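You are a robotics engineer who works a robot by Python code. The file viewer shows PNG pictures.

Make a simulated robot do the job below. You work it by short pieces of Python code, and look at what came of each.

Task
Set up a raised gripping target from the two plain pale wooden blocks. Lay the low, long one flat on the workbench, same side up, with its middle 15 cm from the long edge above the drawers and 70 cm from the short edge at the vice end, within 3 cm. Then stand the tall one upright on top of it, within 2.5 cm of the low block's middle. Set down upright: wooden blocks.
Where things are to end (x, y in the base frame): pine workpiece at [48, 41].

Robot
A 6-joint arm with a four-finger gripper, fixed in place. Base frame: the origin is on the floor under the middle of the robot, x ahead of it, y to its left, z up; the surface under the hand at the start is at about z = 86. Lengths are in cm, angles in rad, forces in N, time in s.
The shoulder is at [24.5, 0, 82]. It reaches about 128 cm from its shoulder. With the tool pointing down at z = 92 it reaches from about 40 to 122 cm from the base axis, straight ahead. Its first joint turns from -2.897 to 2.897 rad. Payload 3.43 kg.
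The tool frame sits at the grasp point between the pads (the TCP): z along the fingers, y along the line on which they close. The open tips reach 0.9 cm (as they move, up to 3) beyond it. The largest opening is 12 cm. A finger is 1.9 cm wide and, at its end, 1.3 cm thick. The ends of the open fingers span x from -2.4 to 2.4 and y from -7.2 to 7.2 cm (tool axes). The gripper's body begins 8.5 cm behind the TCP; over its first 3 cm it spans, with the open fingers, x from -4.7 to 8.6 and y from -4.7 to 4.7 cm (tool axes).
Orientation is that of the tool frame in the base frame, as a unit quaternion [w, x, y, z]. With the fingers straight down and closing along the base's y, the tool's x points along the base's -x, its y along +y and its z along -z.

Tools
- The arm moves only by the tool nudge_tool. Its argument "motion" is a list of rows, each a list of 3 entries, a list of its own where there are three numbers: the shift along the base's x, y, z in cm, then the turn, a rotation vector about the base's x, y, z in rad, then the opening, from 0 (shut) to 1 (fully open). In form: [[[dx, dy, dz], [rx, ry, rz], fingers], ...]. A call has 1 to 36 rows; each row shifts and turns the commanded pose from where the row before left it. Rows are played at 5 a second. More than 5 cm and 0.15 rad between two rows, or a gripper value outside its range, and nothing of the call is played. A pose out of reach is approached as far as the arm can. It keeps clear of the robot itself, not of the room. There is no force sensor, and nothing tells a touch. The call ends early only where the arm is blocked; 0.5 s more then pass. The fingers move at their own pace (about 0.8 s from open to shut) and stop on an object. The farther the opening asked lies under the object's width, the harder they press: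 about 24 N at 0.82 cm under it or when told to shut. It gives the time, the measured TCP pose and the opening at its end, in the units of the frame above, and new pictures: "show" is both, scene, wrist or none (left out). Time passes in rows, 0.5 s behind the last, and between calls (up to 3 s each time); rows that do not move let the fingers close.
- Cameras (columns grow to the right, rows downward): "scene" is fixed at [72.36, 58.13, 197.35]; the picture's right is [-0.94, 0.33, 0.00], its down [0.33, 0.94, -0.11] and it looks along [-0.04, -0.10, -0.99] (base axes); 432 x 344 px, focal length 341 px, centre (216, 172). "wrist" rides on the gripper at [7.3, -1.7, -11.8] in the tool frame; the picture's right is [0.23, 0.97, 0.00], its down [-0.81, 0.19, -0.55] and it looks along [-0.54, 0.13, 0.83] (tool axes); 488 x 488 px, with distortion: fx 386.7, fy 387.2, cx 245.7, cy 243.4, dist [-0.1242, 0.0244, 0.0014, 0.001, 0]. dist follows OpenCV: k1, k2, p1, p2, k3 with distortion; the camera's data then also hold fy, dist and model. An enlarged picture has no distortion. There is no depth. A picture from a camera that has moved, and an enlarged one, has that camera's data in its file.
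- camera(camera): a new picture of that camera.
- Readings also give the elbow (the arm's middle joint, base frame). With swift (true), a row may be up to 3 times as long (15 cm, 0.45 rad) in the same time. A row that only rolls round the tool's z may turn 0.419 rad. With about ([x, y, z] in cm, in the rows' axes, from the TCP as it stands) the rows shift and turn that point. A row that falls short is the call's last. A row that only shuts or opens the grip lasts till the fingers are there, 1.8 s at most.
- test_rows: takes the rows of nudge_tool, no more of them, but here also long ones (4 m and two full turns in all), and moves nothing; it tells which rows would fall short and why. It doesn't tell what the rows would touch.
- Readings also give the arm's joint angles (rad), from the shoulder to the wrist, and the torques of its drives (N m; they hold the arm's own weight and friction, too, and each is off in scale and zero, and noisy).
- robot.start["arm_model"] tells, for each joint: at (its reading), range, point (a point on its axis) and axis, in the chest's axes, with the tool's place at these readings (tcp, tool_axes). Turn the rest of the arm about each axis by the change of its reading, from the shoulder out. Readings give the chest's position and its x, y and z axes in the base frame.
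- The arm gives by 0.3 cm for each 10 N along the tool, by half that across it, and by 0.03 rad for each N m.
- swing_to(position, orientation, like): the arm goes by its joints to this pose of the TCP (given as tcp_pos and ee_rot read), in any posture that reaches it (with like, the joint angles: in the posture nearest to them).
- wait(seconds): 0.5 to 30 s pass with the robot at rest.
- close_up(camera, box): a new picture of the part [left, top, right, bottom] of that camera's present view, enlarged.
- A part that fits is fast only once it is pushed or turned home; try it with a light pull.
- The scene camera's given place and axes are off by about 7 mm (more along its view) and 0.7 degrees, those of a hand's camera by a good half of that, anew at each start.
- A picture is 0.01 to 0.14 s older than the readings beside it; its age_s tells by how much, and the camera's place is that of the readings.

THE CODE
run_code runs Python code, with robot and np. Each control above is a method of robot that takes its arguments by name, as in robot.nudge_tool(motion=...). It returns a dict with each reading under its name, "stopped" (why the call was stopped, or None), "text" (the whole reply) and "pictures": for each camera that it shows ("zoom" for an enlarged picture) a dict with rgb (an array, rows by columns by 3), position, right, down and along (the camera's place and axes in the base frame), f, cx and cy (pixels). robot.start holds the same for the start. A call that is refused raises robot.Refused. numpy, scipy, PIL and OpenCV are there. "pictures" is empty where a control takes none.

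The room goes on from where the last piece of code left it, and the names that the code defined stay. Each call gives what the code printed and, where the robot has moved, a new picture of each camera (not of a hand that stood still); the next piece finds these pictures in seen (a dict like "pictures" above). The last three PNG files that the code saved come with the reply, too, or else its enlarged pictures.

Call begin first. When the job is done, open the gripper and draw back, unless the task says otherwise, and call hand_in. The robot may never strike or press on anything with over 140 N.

Request:
begin()

```text
The code runs in /workdir/runs/start0.
clock: 0.0
tcp_pos: [40.17, 42.6, 120.65]
ee_rot: [0.0, 0.0, 1.0, 0.001]
width: 11.96
joint angles: [-1.258, -0.143, 0.0, 1.246, -0.012, 1.566, 1.26]
joint torques: [-0.01, -14.22, -1.69, -20.53, 0.02, 0.19, 0.06]
elbow: [22.19, -6.69, 131.06]
chest position: [25.62, 0.03, 81.7]
chest axes: [[0.9999, 0.0, -0.0132], [0.0, 1.0, 0.0], [0.0132, 0.0, 0.9999]]
at 0 s; pictures: scene, wrist
```

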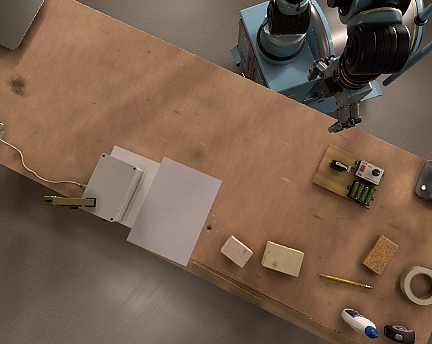

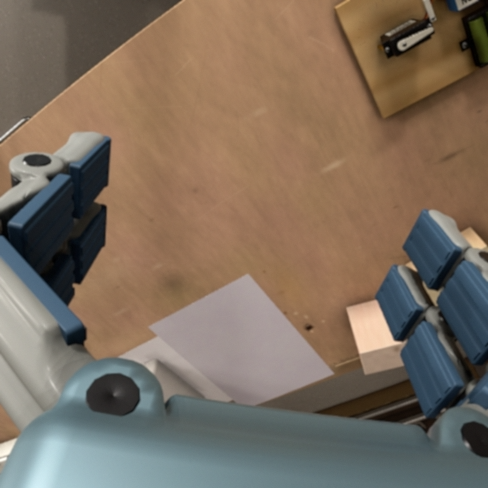

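```python
print(robot.start.keys())
for k,v in robot.start.items():
    if k!='pictures': print(k, v)
for c,p in robot.start['pictures'].items():
    print(c,{k:v for k,v in p.items() if k!='rgb'})
from PIL import Image
Image.fromarray(robot.start['pictures']['scene']['rgb']).resize((1296,1032),Image.LANCZOS).save('s.png')
z=robot.close_up(camera='scene',box=[205,215,325,305])
Image.fromarray(z['pictures']['zoom']['rgb']).save('z.png')
print({k:v for k,v in z['pictures']['zoom'].items() if k!='rgb'}, z['pictures']['zoom']['rgb'].shape)
```

```text
dict_keys(['stopped', 'text', 'clock', 'tcp_pos', 'ee_rot', 'width', 'joint angles', 'joint torques', 'elbow', 'chest position', 'chest axes', 'pictures', 'arm_model'])
stopped None
text clock: 0.0
tcp_pos: [40.17, 42.6, 120.65]
ee_rot: [0.0, 0.0, 1.0, 0.001]
width: 11.96
joint angles: [-1.258, -0.143, 0.0, 1.246, -0.012, 1.566, 1.26]
joint torques: [-0.01, -14.22, -1.69, -20.53, 0.02, 0.19, 0.06]
elbow: [22.19, -6.69, 131.06]
chest position: [25.62, 0.03, 81.7]
chest axes: [[0.9999, 0.0, -0.0132], [0.0, 1.0, 0.0], [0.0132, 0.0, 0.9999]]
clock 0.0
tcp_pos [40.17, 42.6, 120.65]
ee_rot [0.0, 0.0, 1.0, 0.001]
width 11.96
joint angles [-1.258, -0.143, 0.0, 1.246, -0.012, 1.566, 1.26]
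joint torques [-0.01, -14.22, -1.69, -20.53, 0.02, 0.19, 0.06]
elbow [22.19, -6.69, 131.06]
chest position [25.62, 0.03, 81.7]
chest axes [[0.9999, 0.0, -0.0132], [0.0, 1.0, 0.0], [0.0132, 0.0, 0.9999]]
arm_model {'at': [-1.25908, -0.14259, 0.0, 1.24599, -0.01134, 1.56521, 1.25926], 'range': [[-2.86234, 2.86234], [-0.90757, 1.46608], [0.0, 0.0], [0.48869, 2.9147], [-2.86234, 2.86234], [-2.00713, 2.00713], [-3.00197, 3.00197]], 'point': [[-0.88, 0.0, -15.66], [-1.09, 0.0, 0.34], [-1.93, -2.02, 15.12], [-3.91, -6.74, 49.62], [8.74, 33.11, 63.89], [11.81, 42.63, 63.93], [11.97, 42.64, 57.44]], 'axis': [[0.0132, 0.0, -0.9999], [0.0, 0.0, 0.0], [0.0, 0.0, 0.0], [0.0, 0.0, 0.0], [0.3066, 0.9518, 0.0041], [-0.9515, 0.3066, -0.024], [0.0258, 0.0018, -0.9997]], 'slides': [False, False, False, False, False, False, False], 'tcp': [12.43, 42.67, 39.64], 'tool_axes': [[-0.9997, 0.0001, -0.0258], [0.0001, 1.0, 0.0018], [0.0258, 0.0018, -0.9997]]}
scene {'position': array([ 72.36,  58.13, 197.35]), 'right': array([-0.9426,  0.334 ,  0.    ]), 'down': array([ 0.332 ,  0.9369, -0.1098]), 'along': array([-0.0367, -0.1035, -0.994 ]), 'f': 340.9, 'cx': 216.0, 'cy': 172.0, 'age_s': 0.079}
wrist {'position': array([ 33.  ,  41.03, 132.27]), 'right': array([-0.2313,  0.9729,  0.0016]), 'down': array([0.8113, 0.192 , 0.5521]), 'along': array([ 0.5368,  0.129 , -0.8337]), 'f': 386.7, 'cx': 245.7, 'cy': 243.4, 'fy': 387.2, 'dist': array([-0.1242,  0.0244,  0.0014,  0.001 ,  0.    ]), 'model': 'radial', 'age_s': 0.044}
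{'position': array([ 72.36,  58.13, 197.35]), 'right': array([-0.9426,  0.334 ,  0.    ]), 'down': array([ 0.332 ,  0.9369, -0.1098]), 'along': array([-0.0367, -0.1035, -0.994 ]), 'f': 1227.2, 'cx': 39.6, 'cy': -144.8, 'age_s': 0.079} (344, 432, 3)
at 0 s; pictures: s.png, z.png
```

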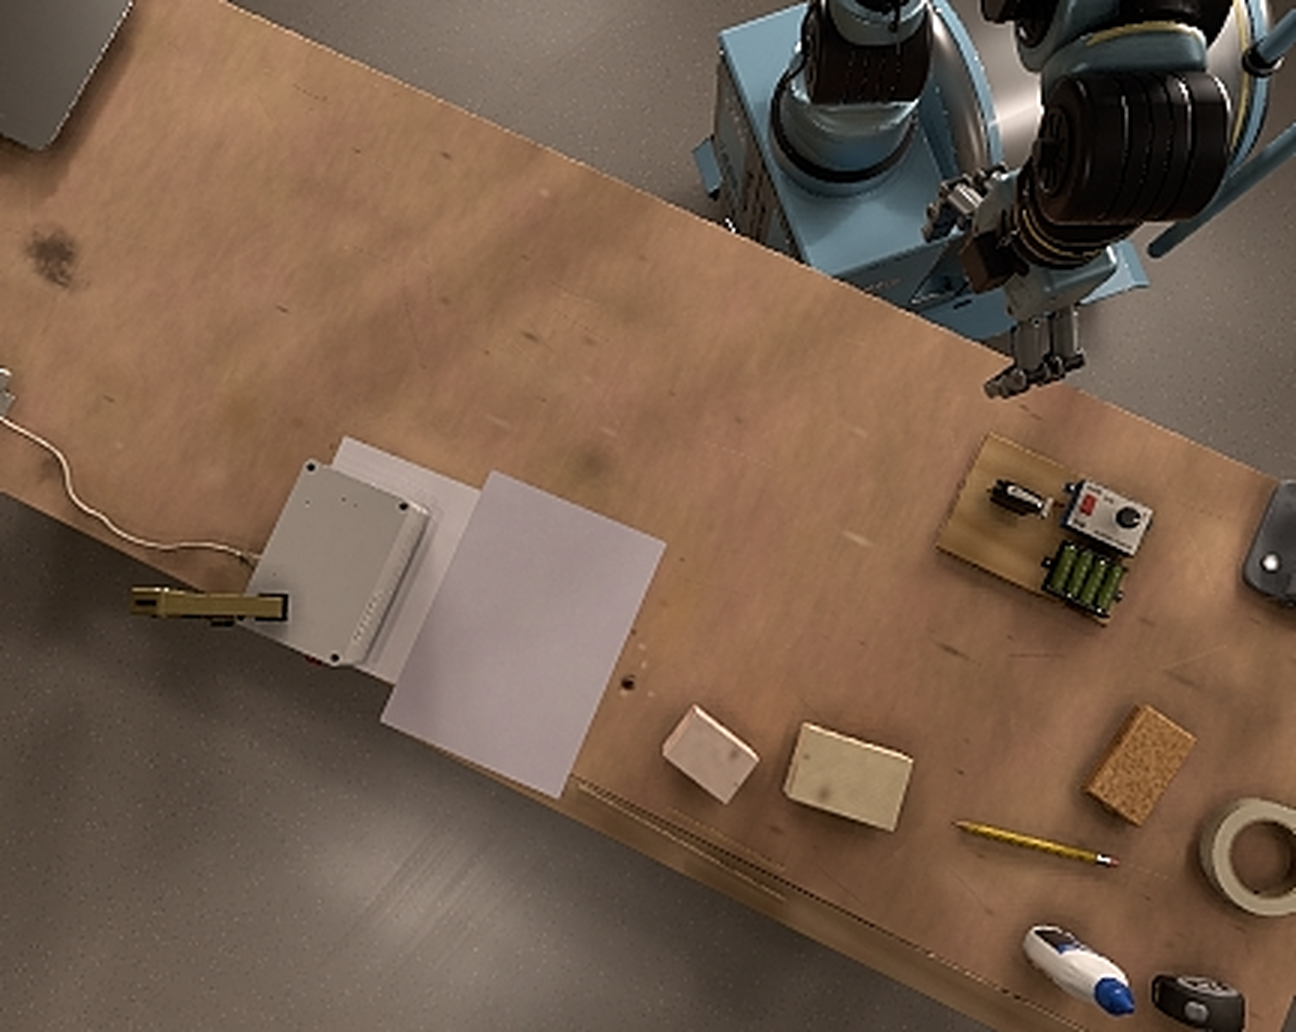

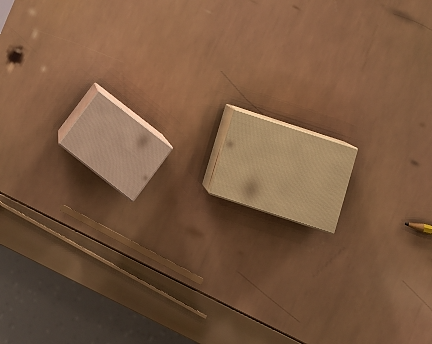

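```python
import cv2
from scipy.spatial.transform import Rotation as Rot
def ray(p,u,v):
    if 'dist' in p and p.get('dist') is not None:
        K=np.array([[p['f'],0,p['cx']],[0,p.get('fy',p['f']),p['cy']],[0,0,1]])
        x,y=cv2.undistortPoints(np.array([[[u,v]]],float),K,np.array(p['dist']))[0,0]
    else:
        x=(u-p['cx'])/p['f'];y=(v-p['cy'])/p['f']
    return np.array(p['along'])+x*np.array(p['right'])+y*np.array(p['down'])
def onz(p,u,v,z):
    d=ray(p,u,v);o=np.array(p['position']);return o+d*(z-o[2])/d[2]
def proj(p,X):
    X=np.array(X,float)-p['position']
    c=np.array([X@p['right'],X@p['down'],X@p['along']])
    if 'dist' in p and p.get('dist') is not None:
        K=np.array([[p['f'],0,p['cx']],[0,p.get('fy',p['f']),p['cy']],[0,0,1]])
        return cv2.projectPoints(c.reshape(1,3),np.zeros(3),np.zeros(3),K,np.array(p['dist']))[0][0,0]
    return np.array([p['cx']+p['f']*c[0]/c[2],p['cy']+p['f']*c[1]/c[2]])
S0=robot.start['pictures']['scene'];Z0=z['pictures']['zoom'];W0=robot.start['pictures']['wrist']
np.set_printoptions(precision=2,suppress=True)
for n,(u,v) in dict(e1=(225,0),e2=(1010,360),e3=(1270,478),f1=(0,493),f2=(390,685),f3=(1070,1030),end=(1292,1000),end2=(1283,1030)).items():
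    print(n,onz(S0,u/3,v/3,86))
for h in (90,92,94,96):
    print(h,'tall',[onz(Z0,u,v,h) for u,v in [(98,90),(173,148),(134,202),(58,142)]])
for h in (89,90,91):
    print(h,'low',[onz(Z0,u,v,h) for u,v in [(233,108),(358,149),(333,233),(209,193)]])
print(proj(S0,[48,41,86])*3)
print(onz(Z0,95,82,86),onz(Z0,58,131,86),onz(Z0,226,103,86),onz(Z0,202,183,86))
ims=[]
for b in ([360,100,432,250],[340,230,432,344],[0,0,120,100],[230,0,430,150]):
    ims.append(robot.close_up(camera='scene',box=b)['pictures']['zoom'])
Image.fromarray(np.hstack([i['rgb'] for i in ims[:2]])).save('a.png') if ims[0]['rgb'].shape[0]==ims[1]['rgb'].shape[0] else None
Image.fromarray(np.hstack([i['rgb'] for i in ims[2:]])).save('b.png')
```

```text
e1 [ 94.39 -26.62  86.  ]
e2 [24.39 43.52 86.  ]
e3 [ 2.36 65.42 86.  ]
f1 [134.47  20.37  86.  ]
f2 [100.52  54.51  86.  ]
f3 [ 44.89 111.75  86.  ]
end [ 21.99 116.7   86.  ]
end2 [ 24.06 119.13  86.  ]
90 tall [array([70.45, 67.82, 90.  ]), array([66.05, 74.58, 90.  ]), array([70.75, 77.71, 90.  ]), array([75.18, 70.81, 90.  ])]
92 tall [array([70.49, 67.64, 92.  ]), array([66.17, 74.27, 92.  ]), array([70.78, 77.34, 92.  ]), array([75.12, 70.58, 92.  ])]
94 tall [array([70.52, 67.46, 94.  ]), array([66.29, 73.97, 94.  ]), array([70.81, 76.98, 94.  ]), array([75.07, 70.34, 94.  ])]
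96 tall [array([70.56, 67.28, 96.  ]), array([66.4 , 73.66, 96.  ]), array([70.84, 76.62, 96.  ]), array([75.02, 70.1 , 96.  ])]
89 low [array([59.91, 73.28, 89.  ]), array([50.93, 80.16, 89.  ]), array([55.51, 86.04, 89.  ]), array([64.38, 79.34, 89.  ])]
90 low [array([60.02, 73.14, 90.  ]), array([51.13, 79.96, 90.  ]), array([55.66, 85.79, 90.  ]), array([64.45, 79.14, 90.  ])]
91 low [array([60.14, 73.  , 91.  ]), array([51.33, 79.75, 91.  ]), array([55.82, 85.53, 91.  ]), array([64.53, 78.95, 91.  ])]
[803.55 408.54]
[70.4  67.43 86.  ] [74.96 70.38 86.  ] [60.   73.08 86.  ] [64.44 78.91 86.  ]
at 0 s; pictures: a.png, b.png
```

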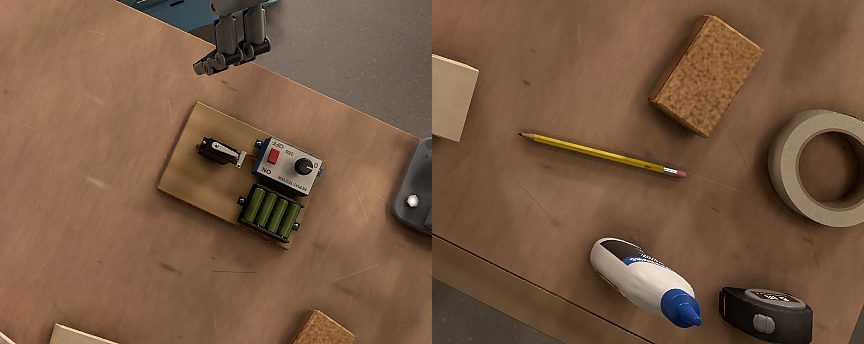

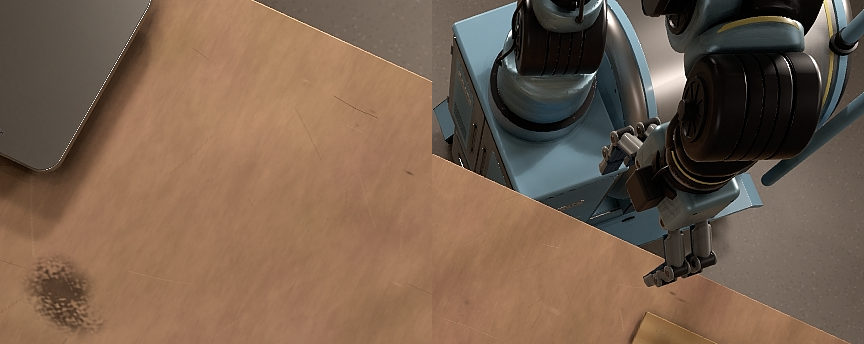

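```python
st=dict(robot.start)
def Rq(q): return Rot.from_quat([q[1],q[2],q[3],q[0]])
R0=Rot.from_matrix(np.diag([-1.,1,-1]))
def Ryaw(d): return Rot.from_euler('z',d,degrees=True)*R0
def plan(pos,R,g,step=3.0,rstep=0.1,n=None):
    dp=np.array(pos,float)-np.array(st['tcp_pos'])
    dr=(R*Rq(st['ee_rot']).inv()).as_rotvec() if R is not None else np.zeros(3)
    if n is None: n=int(max(1,np.ceil(np.linalg.norm(dp)/step),np.ceil(np.linalg.norm(dr)/rstep)))
    return [[(dp/n).tolist(),(dr/n).tolist(),g] for _ in range(n)]
def run(rows,show=None):
    global st
    kw={} if show is None else {'show':show}
    r=robot.nudge_tool(motion=rows,**kw); st=r
    e=(Rq(r['ee_rot'])*R0.inv()).as_rotvec()
    print('t',r['clock'],'tcp',r['tcp_pos'],'rot',np.degrees(e),'w',r['width'],'stopped',r['stopped'],'\n  q',r['joint angles'],'tq',r['joint torques'])
    return r
def go(pos,R,g,show=None,**k): return run(plan(pos,R,g,**k),show)
rows=plan([52,72,120],Ryaw(-20),1)
print(robot.test_rows(motion=rows)['text'])
r=run(rows,'both'); W1=r['pictures']['wrist']
```

```text
every row is in reach
t 3.5 tcp [52.13, 72.1, 120.02] rot [ -0.23   0.12 -20.15] w 11.96 stopped None 
  q [-1.229, 0.604, 0.0, 1.047, -0.01, 1.567, 1.58] tq [-0.3, -40.04, -1.36, -18.09, 0.12, 0.15, 0.06]
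at 3 s; pictures: scene, wrist
```

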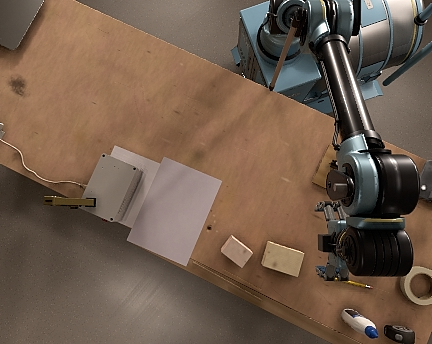

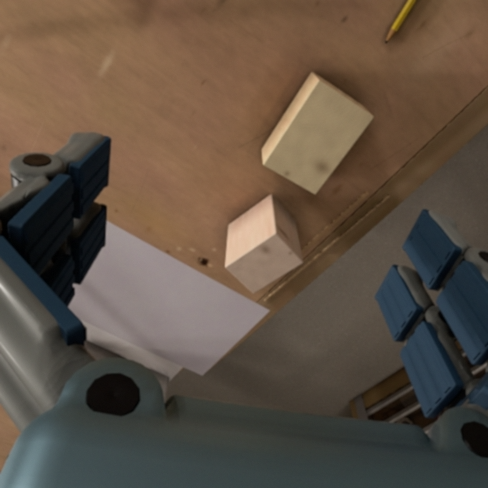

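```python
A1=robot.close_up(camera='wrist',box=[250,60,390,200])['pictures']['zoom']
B1=robot.close_up(camera='wrist',box=[205,185,325,305])['pictures']['zoom']
for p in (W1,A1,B1): print({k:v for k,v in p.items() if k!='rgb'},p['rgb'].shape)
def save(p,n,s=2): 
    im=Image.fromarray(p['rgb']); im.resize((im.width*s,im.height*s),Image.BICUBIC).save(n)
save(A1,'a.png');save(B1,'b.png')
```

```text
{'position': array([ 44.68,  73.  , 131.73]), 'right': array([ 0.12,  0.99, -0.  ]), 'down': array([ 0.83, -0.1 ,  0.55]), 'along': array([ 0.55, -0.07, -0.84]), 'f': 386.7, 'cx': 245.7, 'cy': 243.4, 'fy': 387.2, 'dist': array([-0.12,  0.02,  0.  ,  0.  ,  0.  ]), 'model': 'radial', 'age_s': 0.049} (488, 488, 3)
{'position': array([ 44.68,  73.  , 131.73]), 'right': array([ 0.12,  0.99, -0.  ]), 'down': array([ 0.83, -0.1 ,  0.55]), 'along': array([ 0.55, -0.07, -0.84]), 'f': 1267.2, 'cx': -10.9, 'cy': 630.0, 'age_s': 0.049} (488, 488, 3)
{'position': array([ 44.68,  73.  , 131.73]), 'right': array([ 0.12,  0.99, -0.  ]), 'down': array([ 0.83, -0.1 ,  0.55]), 'along': array([ 0.55, -0.07, -0.84]), 'f': 1561.7, 'cx': 165.2, 'cy': 237.7, 'age_s': 0.049} (488, 488, 3)
at 3 s; pictures: a.png, b.png
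```

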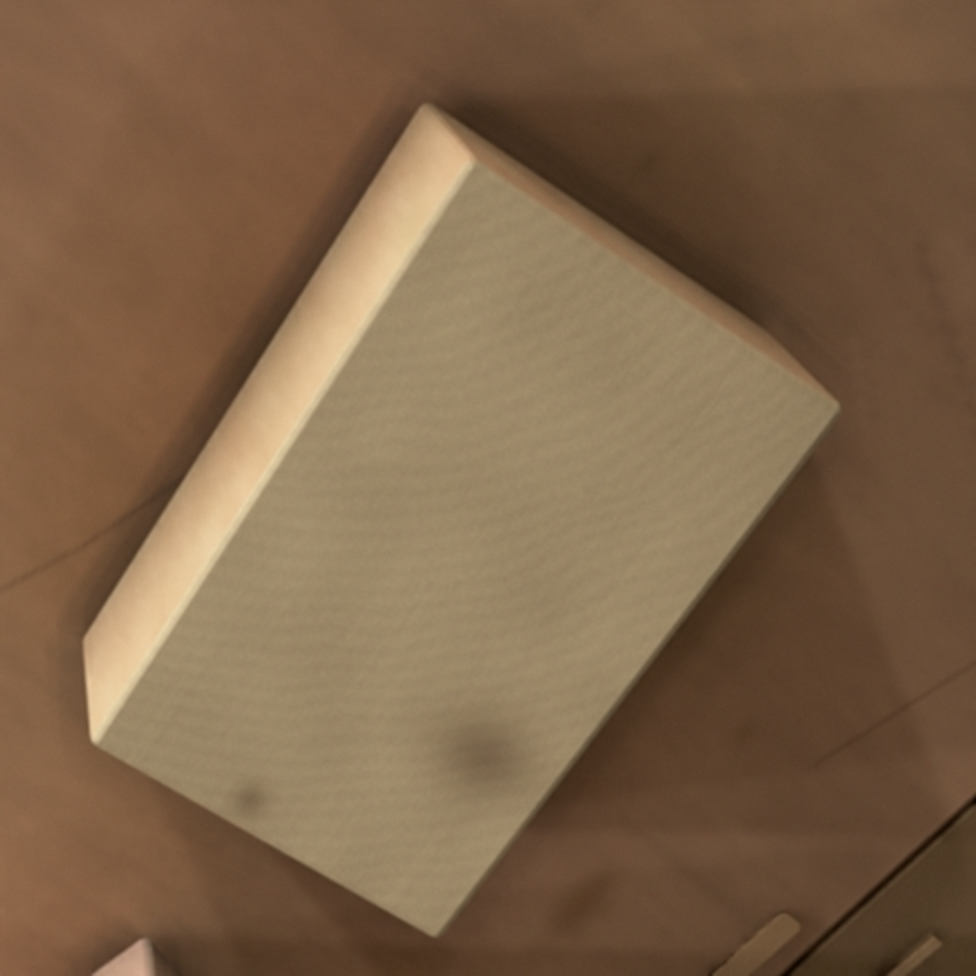

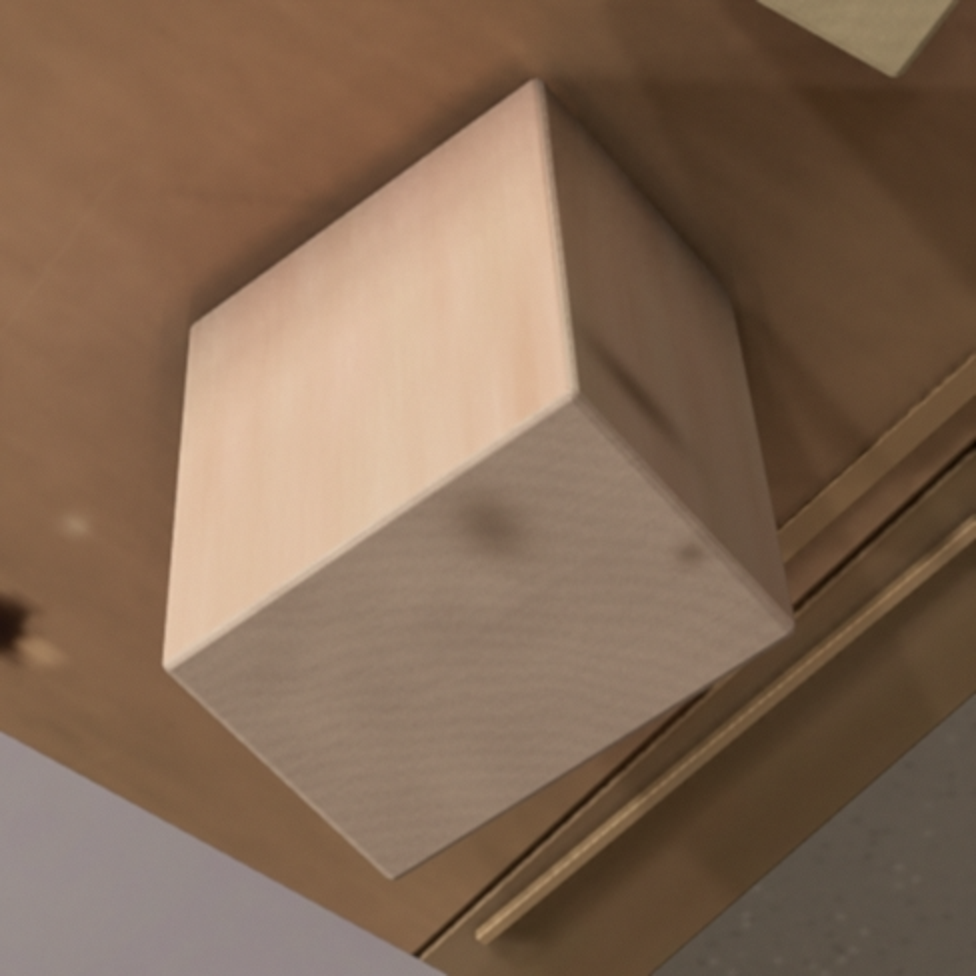

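```python
from scipy.optimize import least_squares
def corner(b,sx,sy,top,z0):
    cx,cy,a,L,W,H=b;a=np.radians(a)
    return np.array([cx+sx*L/2*np.cos(a)-sy*W/2*np.sin(a),cy+sx*L/2*np.sin(a)+sy*W/2*np.cos(a),z0+top*H])
def fit(obs,b0,z0=86,freez=False):
    def res(x):
        zz=x[6] if freez else z0
        return np.concatenate([(proj(p,corner(x[:6],*c,zz))-np.array(uv))*1000/p['f'] for p,c,uv in obs])
    s=least_squares(res,list(b0)+([z0] if freez else []));return s.x,np.sqrt(np.mean(s.fun**2))
h=lambda u,v:(u/2,v/2)
lowobs=[(A1,(-1,-1,1),h(474,160)),(A1,(-1,1,1),h(842,406)),(A1,(1,1,1),h(436,939)),(A1,(1,-1,1),h(93,742)),(A1,(-1,-1,0),h(426,101)),(A1,(1,-1,0),h(82,640))]
tallobs=[(B1,(-1,-1,1),h(577,394)),(B1,(-1,1,1),h(795,628)),(B1,(1,1,1),h(393,880)),(B1,(1,-1,1),h(163,667)),(B1,(-1,-1,0),h(538,77)),(B1,(1,-1,0),h(190,326))]
print(fit(lowobs,[58,79,-37,11,7,4]));print(fit(tallobs,[70,72,-57,8,5,9]))
r=go([62,78,110],Ryaw(-37.5),1,'both');W2=r['pictures']['wrist']
```

```text
(array([ 59.01,  79.07, -37.37,  10.73,   7.17,   5.04]), np.float64(0.371359738554435))
(array([ 71.49,  71.93, -57.32,   7.41,   5.19,   9.64]), np.float64(0.461004074117806))
t 5.2 tcp [61.7, 77.86, 110.03] rot [ -0.12   0.12 -37.2 ] w 11.96 stopped None 
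  q [-1.143, 0.789, 0.0, 1.15, -0.01, 1.566, 1.794] tq [0.07, -45.22, -1.48, -19.93, -0.03, 0.17, 0.05]
at 5 s; pictures: scene, wrist
```

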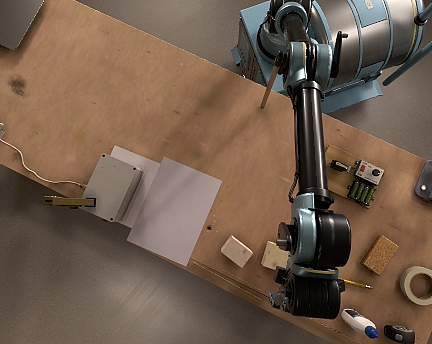

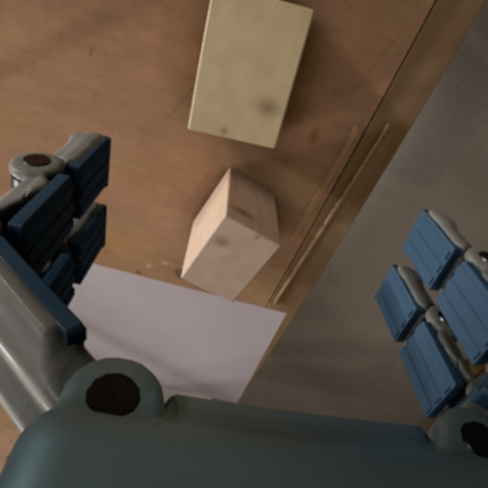

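```python
A2=robot.close_up(camera='wrist',box=[170,0,330,160])['pictures']['zoom']
B2=robot.close_up(camera='wrist',box=[160,160,310,310])['pictures']['zoom']
save(A2,'a.png');save(B2,'b.png')
lb,_=fit(lowobs,[58,79,-37,11,7,4]);tb,_=fit(tallobs,[70,72,-57,8,5,9])
for c in [(-1,-1,1),(-1,1,1),(1,1,1),(1,-1,1),(-1,-1,0),(1,-1,0),(-1,1,0)]:
    print(c,2*proj(A2,corner(lb,*c,86)),2*proj(B2,corner(tb,*c,86)))
```

```text
(-1, -1, 1) [ 248.27 -146.44] [407.27 334.85]
(-1, 1, 1) [843.12  26.88] [759.86 534.66]
(1, 1, 1) [602.73 885.07] [448.22 905.32]
(1, -1, 1) [112.81 770.15] [117.17 743.75]
(-1, -1, 0) [ 279.47 -123.48] [439.57  28.55]
(1, -1, 0) [155.2  678.56] [203.46 382.99]
(-1, 1, 0) [789.85  24.8 ] [718.76 199.78]
at 5 s; pictures: a.png, b.png
```

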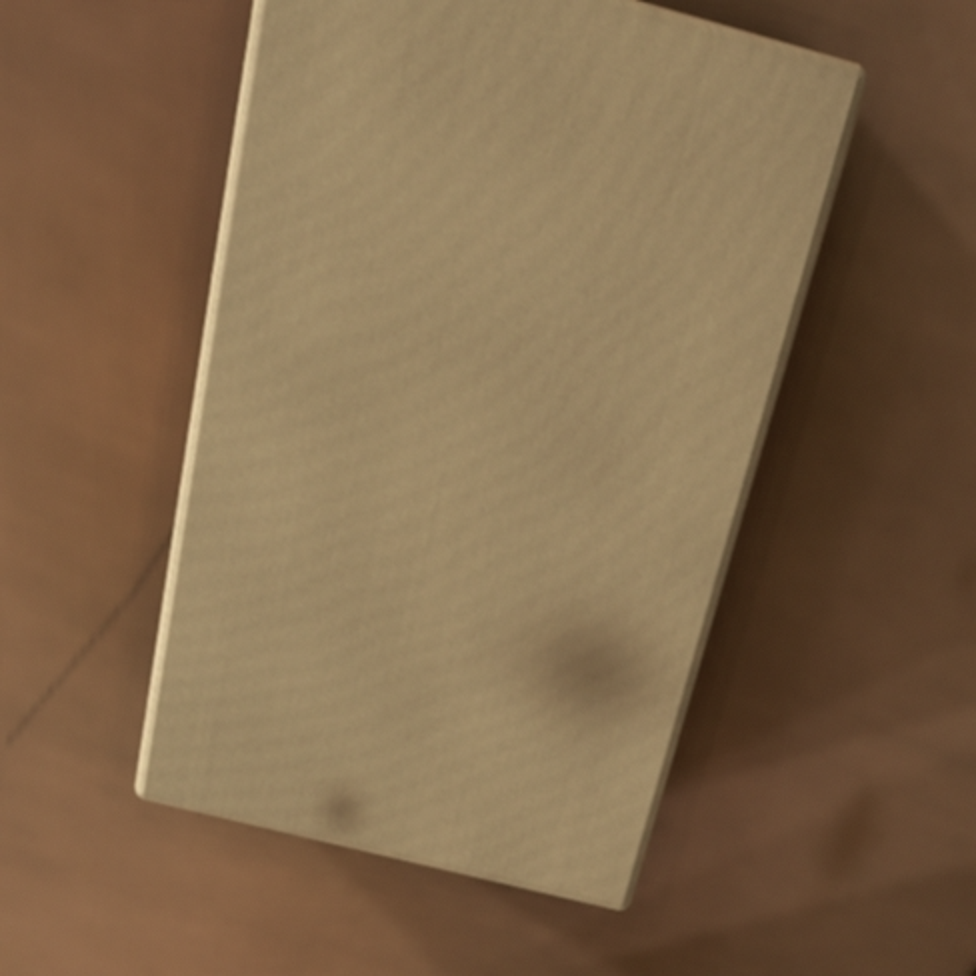

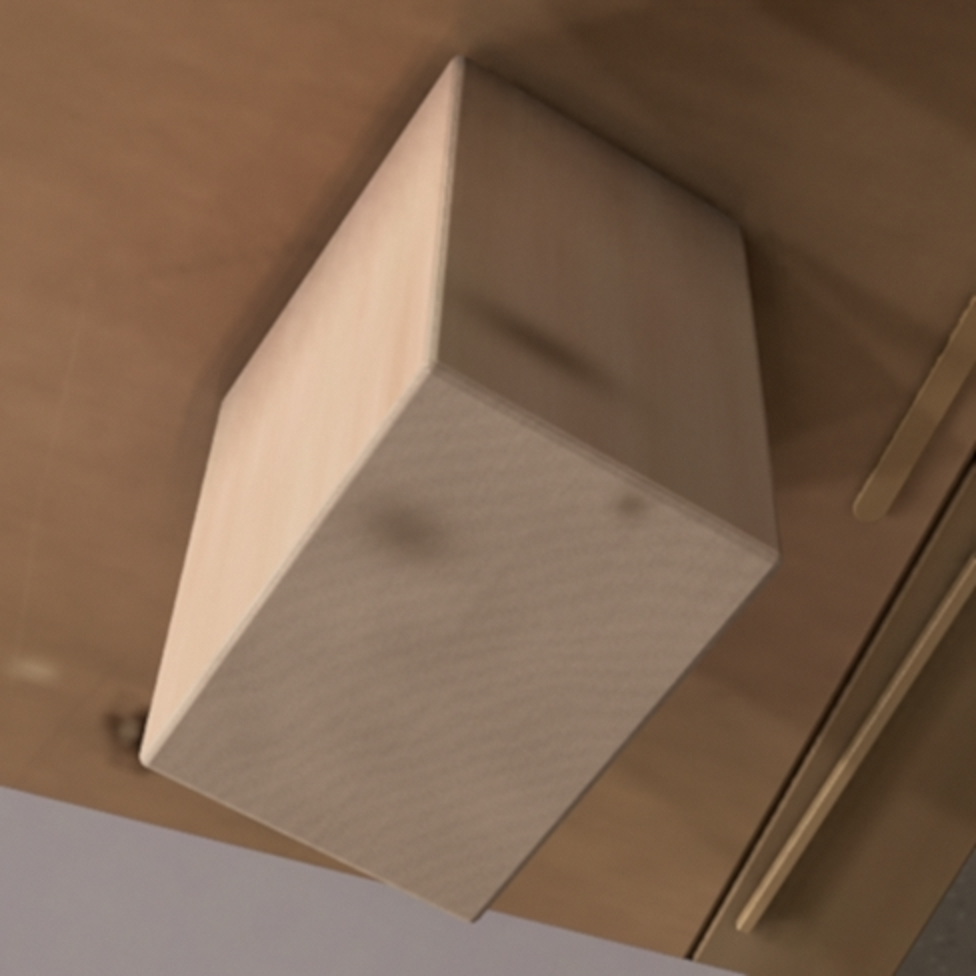

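```python
lowobs2=lowobs+[(A2,(-1,1,1),h(864,67)),(A2,(1,1,1),h(628,912)),(A2,(1,-1,1),h(135,797))]
tallobs2=tallobs+[(B2,(-1,-1,1),h(434,364)),(B2,(-1,1,1),h(781,555)),(B2,(1,1,1),h(476,924)),(B2,(1,-1,1),h(139,763)),(B2,(-1,-1,0),h(460,54)),(B2,(1,-1,0),h(222,405)),(B2,(-1,1,0),h(741,225))]
print(fit(lowobs2,lb,freez=True),fit(tallobs2,tb,freez=True))
slow=[(Z0,(-1,-1,1),(358,149)),(Z0,(-1,1,1),(333,233)),(Z0,(1,1,1),(209,193)),(Z0,(1,-1,1),(233,108)),(Z0,(1,-1,0),(226,103)),(Z0,(1,1,0),(202,183))]
stall=[(Z0,(-1,-1,1),(173,148)),(Z0,(-1,1,1),(134,202)),(Z0,(1,1,1),(58,142)),(Z0,(1,-1,1),(98,91)),(Z0,(1,-1,0),(95,82)),(Z0,(1,1,0),(58,131))]
def adj(p,e):
    M=np.array([p['right'],p['down'],p['along']]).T
    q=dict(p);q['position']=p['position']+M@e[:3]
    M2=M@Rot.from_rotvec(np.radians(e[3:6])).as_matrix()
    q['right'],q['down'],q['along']=M2.T
    return q
def res(x):
    l,t,z0,ew,es=x[:6],x[6:12],x[12],x[13:19],x[19:25]
    o=[]
    for b,obs,e,s in ((l,lowobs2,ew,1.3),(t,tallobs2,ew,1.3),(l,slow,es,1.0),(t,stall,es,1.0)):
        for p,c,uv in obs: o+=list((proj(adj(p,e),corner(b,*c,z0))-np.array(uv))*1000/p['f']/s)
    o+=list(ew[:3]/0.25)+list(ew[3:]/0.25)+list(es[:3]/0.5)+list(es[3:]/0.45)+[(z0-86)/0.7]
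    return np.array(o)
s=least_squares(res,np.r_[lb,tb,86,np.zeros(12)])
X=s.x;print(X[:6],X[6:12],X[12],X[13:19],X[19:],np.sqrt(np.mean(s.fun**2)))
print(np.sqrt(np.diag(np.linalg.inv(s.jac.T@s.jac))))
```

```text
(array([ 59.64,  79.21, -37.59,  11.19,   7.45,   5.53,  84.1 ]), np.float64(2.6344596994777763)) (array([ 72.37,  71.84, -57.43,   7.58,   5.39,   9.77,  85.02]), np.float64(2.775794157834088))
[ 59.57  78.44 -37.44  10.93   7.36   4.9 ] [ 72.28  71.12 -57.4    7.59   5.35   9.61] 85.6166238626704 [-0.56  0.03 -0.08 -0.51 -0.24  0.15] [-0.47 -0.05  0.13  0.16 -0.67  0.31] 0.6440618543071885
[0.16 0.16 0.24 0.06 0.05 0.12 0.13 0.13 0.28 0.05 0.04 0.09 0.33 0.17
 0.21 0.21 0.16 0.14 0.19 0.38 0.38 0.4  0.21 0.21 0.25]
at 5 s; pictures: none, as the robot has not moved
```

```python
go([62,76,120],None,1)
rows=plan([68,69,120],Ryaw(125),1,rstep=0.14)
print(robot.test_rows(motion=rows)['text'])
r=run(rows,'both');W3=r['pictures']['wrist']
for c in [(-1,-1,1),(-1,1,1),(1,1,1),(1,-1,1),(1,1,0),(1,-1,0),(-1,1,0)]:
    print(c,proj(adj(W3,X[13:19]),corner(X[:6],*c,X[12])),proj(adj(W3,X[13:19]),corner(X[6:12],*c,X[12])))
```

```text
t 6.1 tcp [61.83, 77.3, 113.52] rot [  0.12  -0.12 -37.2 ] w 11.96 stopped None 
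  q [-1.14, 0.923, 0.0, 0.925, -0.012, 1.564, 1.789] tq [-0.74, -46.74, -1.13, -17.83, -0.04, 0.26, 0.09]
would fall short: row 12, 16 (row 12: the arm is stretched; short by 0.4 cm and 0.07 rad; no clear posture reaches the last pose from here; it does with the tool turned by [0.297, -0.436, 0.0] rad about the base axes)
t 9.1 tcp [64.9, 72.76, 116.91] rot [ 0.35  0.12 47.44] w 11.96 stopped None 
  q [-1.082, 0.845, 0.0, 0.913, -0.005, 1.564, 0.253] tq [-0.8, -44.74, -1.56, -18.52, -0.05, 0.22, 0.12]
(-1, -1, 1) [390.55  78.06] [221.04 111.77]
(-1, 1, 1) [368.59 149.73] [195.54 163.13]
(1, 1, 1) [265.42 134.5 ] [117.84 126.89]
(1, -1, 1) [278.42  58.63] [138.66  70.62]
(1, 1, 0) [263.31 120.52] [142.19 100.26]
(1, -1, 0) [274.72  51.71] [160.4   54.39]
(-1, 1, 0) [356.91 134.54] [204.57 130.58]
at 9 s; pictures: scene, wrist
```

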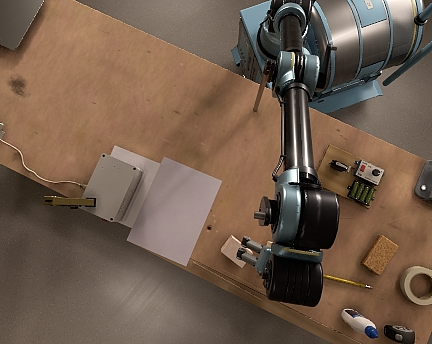

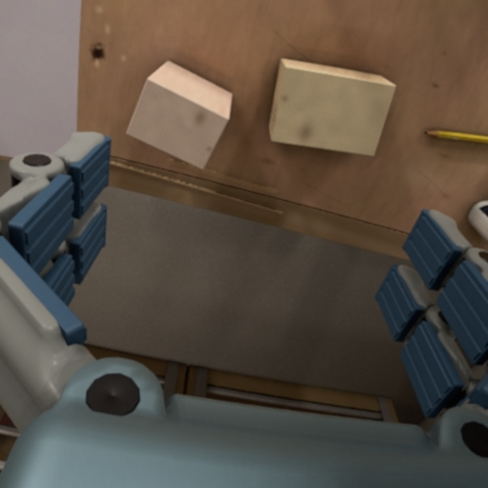

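```python
A3=robot.close_up(camera='wrist',box=[258,35,408,185])['pictures']['zoom']
B3=robot.close_up(camera='wrist',box=[115,50,245,180])['pictures']['zoom']
save(A3,'a.png');save(B3,'b.png')
```

```text
at 9 s; pictures: a.png, b.png
```

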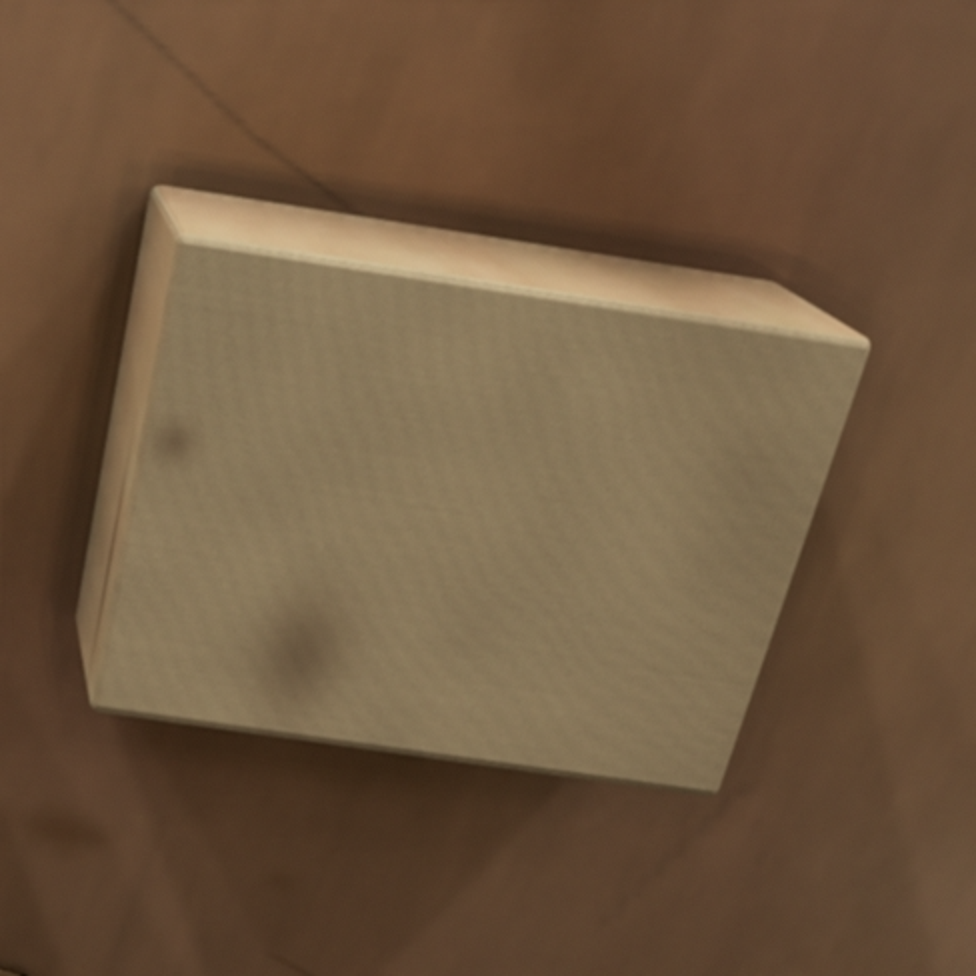

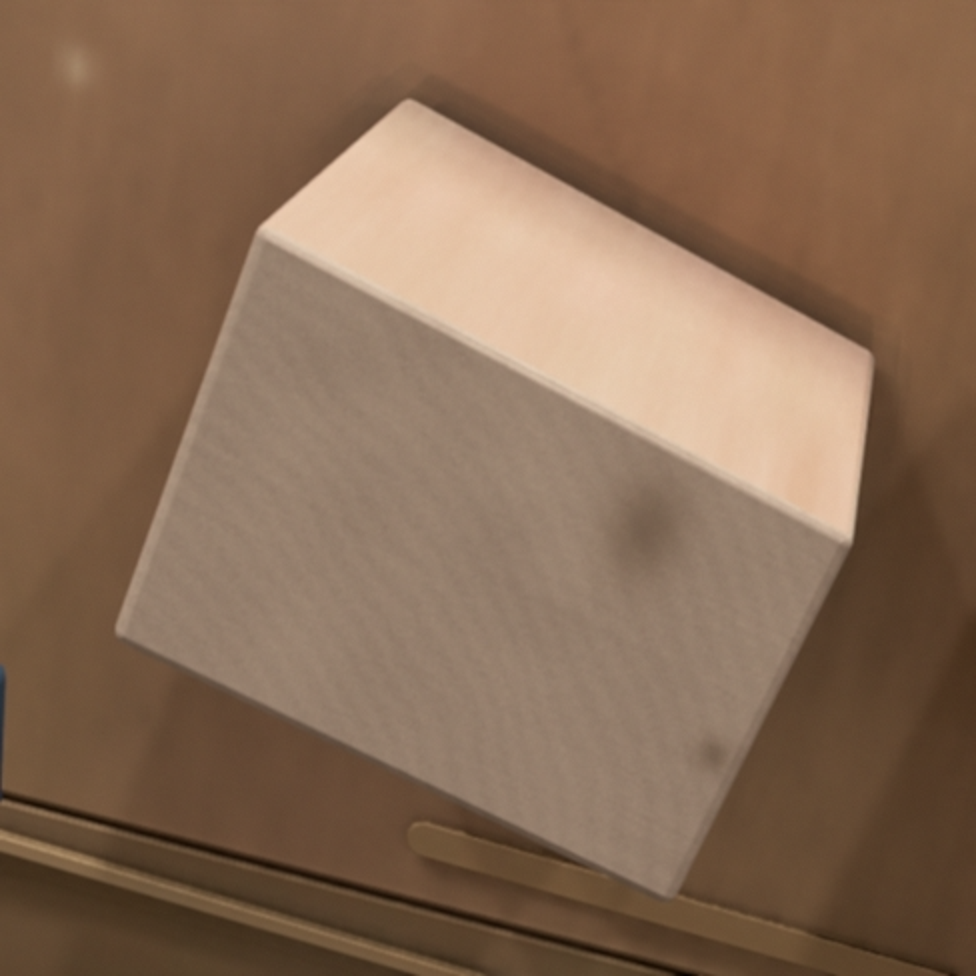

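```python
lowobs2+=[(A3,(-1,-1,1),h(873,342)),(A3,(-1,1,1),h(719,796)),(A3,(1,1,1),h(91,710)),(A3,(1,-1,1),h(179,239)),(A3,(1,-1,0),h(155,183)),(A3,(-1,-1,0),h(775,281)),(A3,(1,1,0),h(76,618))]
tallobs2+=[(B3,(-1,-1,1),h(853,542)),(B3,(-1,1,1),h(673,900)),(B3,(1,1,1),h(114,634)),(B3,(1,-1,1),h(260,231)),(B3,(1,-1,0),h(409,97)),(B3,(-1,-1,0),h(875,354))]
s=least_squares(res,X)
X=s.x;print(X[:6],X[6:12],X[12],X[13:19],X[19:],np.sqrt(np.mean(s.fun**2)))
print(np.sqrt(np.diag(np.linalg.inv(s.jac.T@s.jac))))
rows=plan([42,76,116],Ryaw(125),1,rstep=0.12)
t=robot.test_rows(motion=rows)['text'];print(t)
if t.startswith('every'):
    r=run(rows,'both');W4=r['pictures']['wrist']
```

```text
[ 58.81  78.7  -36.96  11.1    7.48   5.03] [ 71.76  71.35 -57.03   7.7    5.42   9.81] 84.91022886927368 [-0.74 -0.7  -0.53 -0.43  0.13 -0.19] [-0.36 -0.17 -0.45  0.16 -0.53 -0.07] 0.8343606957685441
[0.02 0.02 0.16 0.05 0.03 0.08 0.03 0.04 0.2  0.03 0.03 0.08 0.29 0.06
 0.14 0.19 0.11 0.09 0.13 0.38 0.38 0.37 0.2  0.2  0.21]
every row is in reach
t 12.0 tcp [42.04, 75.93, 115.94] rot [ -0.28  -0.42 125.23] w 11.96 stopped None 
  q [-1.37, 0.56, 0.0, 1.185, -0.017, 1.566, -0.817] tq [-0.09, -39.46, -0.95, -20.49, -0.01, 0.26, 0.07]
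at 12 s; pictures: scene, wrist
```

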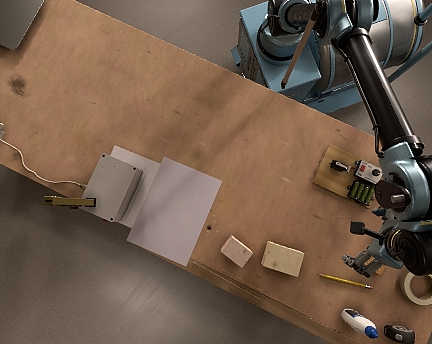

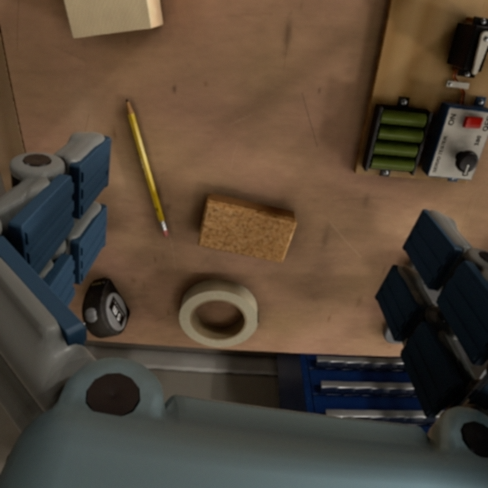

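```python
A4=robot.close_up(camera='wrist',box=[50,0,190,140])['pictures']['zoom']
save(A4,'a.png')
for c in [(-1,-1,1),(-1,1,1),(-1,-1,0),(-1,1,0)]:
    print(c,2*proj(adj(A4,X[13:19]),corner(X[:6],*c,X[12])))
for zz in (85,86):
  for uv in [(100,343),(170,346),(280,352),(390,356)]:
    P=onz(adj(W4,X[13:19]),*uv,zz);print(zz,P,(P[1]-P[0]+7)/2**.5)
save(W4,'b.png')
```

```text
(-1, -1, 1) [725.16 277.06]
(-1, 1, 1) [206.78 322.66]
(-1, -1, 0) [792.22 250.38]
(-1, 1, 0) [331.04 291.14]
85 [ 28.32 121.39  85.  ] 70.75671726242926
85 [ 20.28 112.77  85.  ] 70.34391581026286
85 [ 7.37 99.98 85.  ] 70.43823303772989
85 [-6.07 86.7  85.  ] 70.55113682057556
86 [ 28.8 120.2  86. ] 69.58275827869623
86 [ 20.95 111.78  86.  ] 69.17963419716334
86 [ 8.34 99.3  86.  ] 69.27174033074364
86 [-4.79 86.33 86.  ] 69.38199729210459
at 12 s; pictures: a.png, b.png
```

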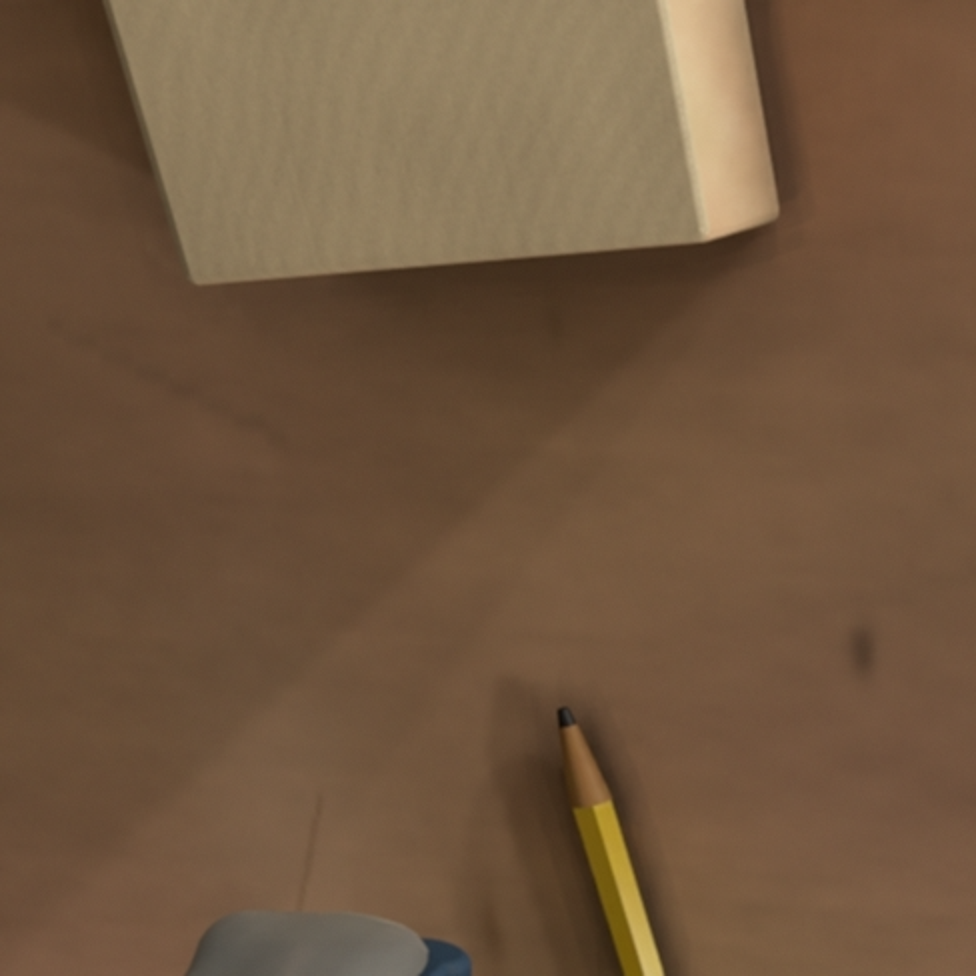

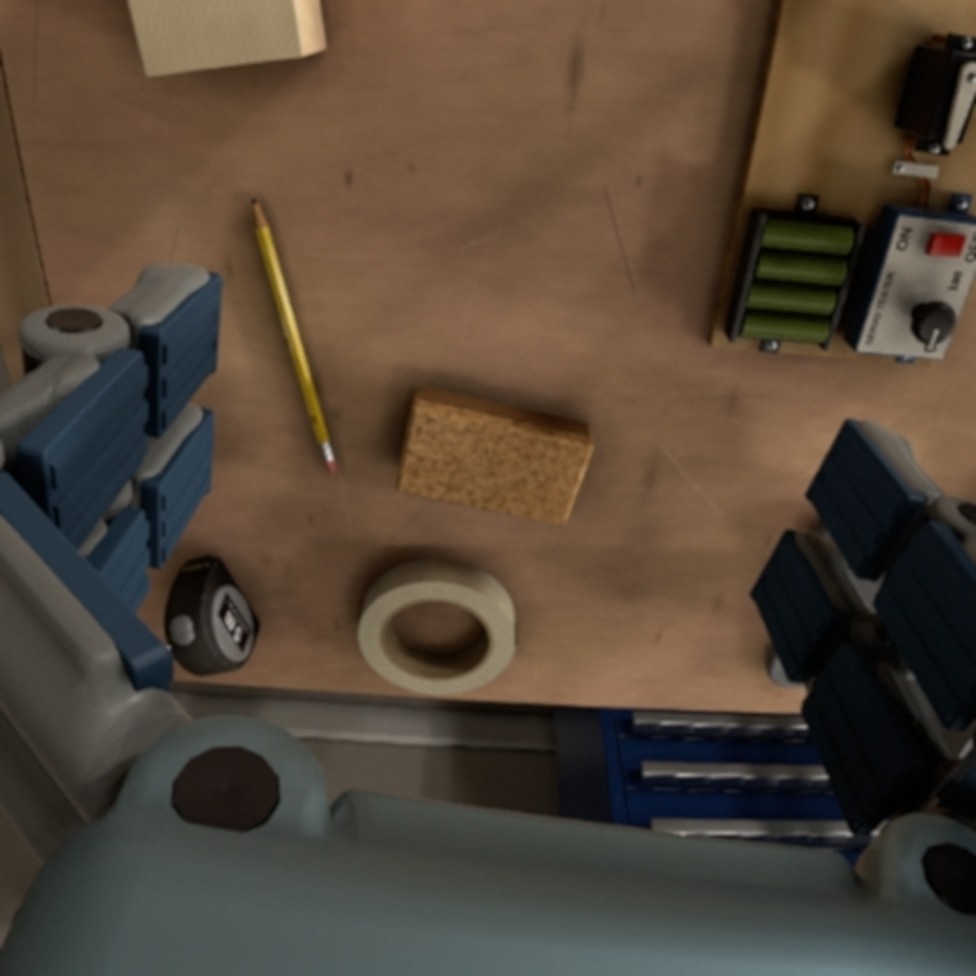

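```python
lowobs2+=[(A4,(-1,-1,1),h(704,242)),(A4,(-1,1,1),h(193,286)),(A4,(-1,-1,0),h(780,217))]
views=[(A1,B1),(A2,B2),(A3,B3),(A4,)]
def vid(p):
    for i,v in enumerate(views):
        if any(p is q for q in v): return i
def res2(x):
    l,t,z0,ew,es=x[:6],x[6:12],x[12],x[13:19],x[19:25];ev=x[25:].reshape(-1,6)
    o=[]
    for b,obs,e,s in ((l,lowobs2,ew,1.2),(t,tallobs2,ew,1.2),(l,slow,es,1.0),(t,stall,es,1.0)):
        for p,c,uv in obs:
            i=vid(p); ee=e+(ev[i] if i is not None else 0)
            o+=list((proj(adj(p,ee),corner(b,*c,z0))-np.array(uv))*1000/p['f']/s)
    o+=list(ew[:3]/0.25)+list(ew[3:]/0.25)+list(es[:3]/0.5)+list(es[3:]/0.45)+[(z0-86)/0.5]+list((ev/np.array([.1,.1,.1,.15,.15,.15])).ravel())
    return np.array(o)
s=least_squares(res2,np.r_[X[:25],np.zeros(24)])
X=s.x;print(X[:6],X[6:12],X[12],X[13:19],X[19:25],np.sqrt(np.mean(s.fun**2)));print(X[25:].reshape(-1,6))
print(np.sqrt(np.diag(np.linalg.inv(s.jac.T@s.jac)))[:25])
```

```text
[ 58.96  78.71 -37.09  10.92   7.35   5.02] [ 71.69  71.47 -57.04   7.58   5.33   9.72] 85.54879359671527 [-0.49 -0.29 -0.4  -0.21 -0.16 -0.21] [-0.15  0.08  0.24  0.13 -0.55 -0.  ] 0.6052406725639671
[[ 0.04  0.03 -0.02 -0.07  0.12  0.04]
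 [-0.04 -0.03  0.01  0.08  0.    0.03]
 [-0.01 -0.09  0.   -0.04 -0.03 -0.06]
 [-0.07  0.04 -0.05 -0.05 -0.15 -0.08]]
[0.08 0.09 0.23 0.06 0.04 0.08 0.12 0.1  0.25 0.04 0.04 0.08 0.31 0.1
 0.15 0.18 0.14 0.15 0.18 0.39 0.38 0.4  0.21 0.2  0.25]
at 12 s; pictures: none, as the robot has not moved
```

```python
LB=X[:6].copy();TB=X[6:12].copy();ZB=X[12];EW=X[13:19].copy();ES=X[19:25].copy()
def safe(pos,R,g,show=None,**k):
    rows=plan(pos,R,g,**k);t=robot.test_rows(motion=rows)['text']
    if not t.startswith('every'): raise Exception(t)
    return run(rows,show)
safe([LB[0],LB[1],108],Ryaw(LB[2]),1,rstep=0.12)
r=safe([LB[0],LB[1],98],Ryaw(LB[2]),1,'both',step=2)
def overlay(p,boxes,name,e,s=2):
    im=cv2.resize(np.ascontiguousarray(p['rgb']),None,fx=s,fy=s,interpolation=cv2.INTER_CUBIC)
    q=adj(p,e)
    for b,z0 in boxes:
        for top in (0,1):
            pts=[(proj(q,corner(b,sx,sy,top,z0))+0.5)*s for sx,sy in [(-1,-1),(-1,1),(1,1),(1,-1)]]
            cv2.polylines(im,[np.round(pts).astype(np.int32)],True,(0,255,0) if top else (255,0,0),1)
    Image.fromarray(im).save(name)
overlay(r['pictures']['wrist'],[(LB,ZB),(TB,ZB)],'a.png',EW)
```

```text
t 17.2 tcp [58.87, 78.62, 107.91] rot [  0.23   0.12 -37.34] w 11.96 stopped None 
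  q [-1.178, 0.731, 0.0, 1.25, -0.01, 1.562, 1.829] tq [-0.51, -44.76, -1.56, -21.09, 0.09, 0.16, -0.02]
t 18.6 tcp [59.07, 78.94, 98.13] rot [  0.35   0.12 -37.2 ] w 11.96 stopped None 
  q [-1.175, 0.679, 0.0, 1.517, -0.01, 1.56, 1.82] tq [-0.52, -43.44, -1.57, -21.98, 0.09, 0.17, 0.11]
at 19 s; pictures: scene, wrist, a.png
```

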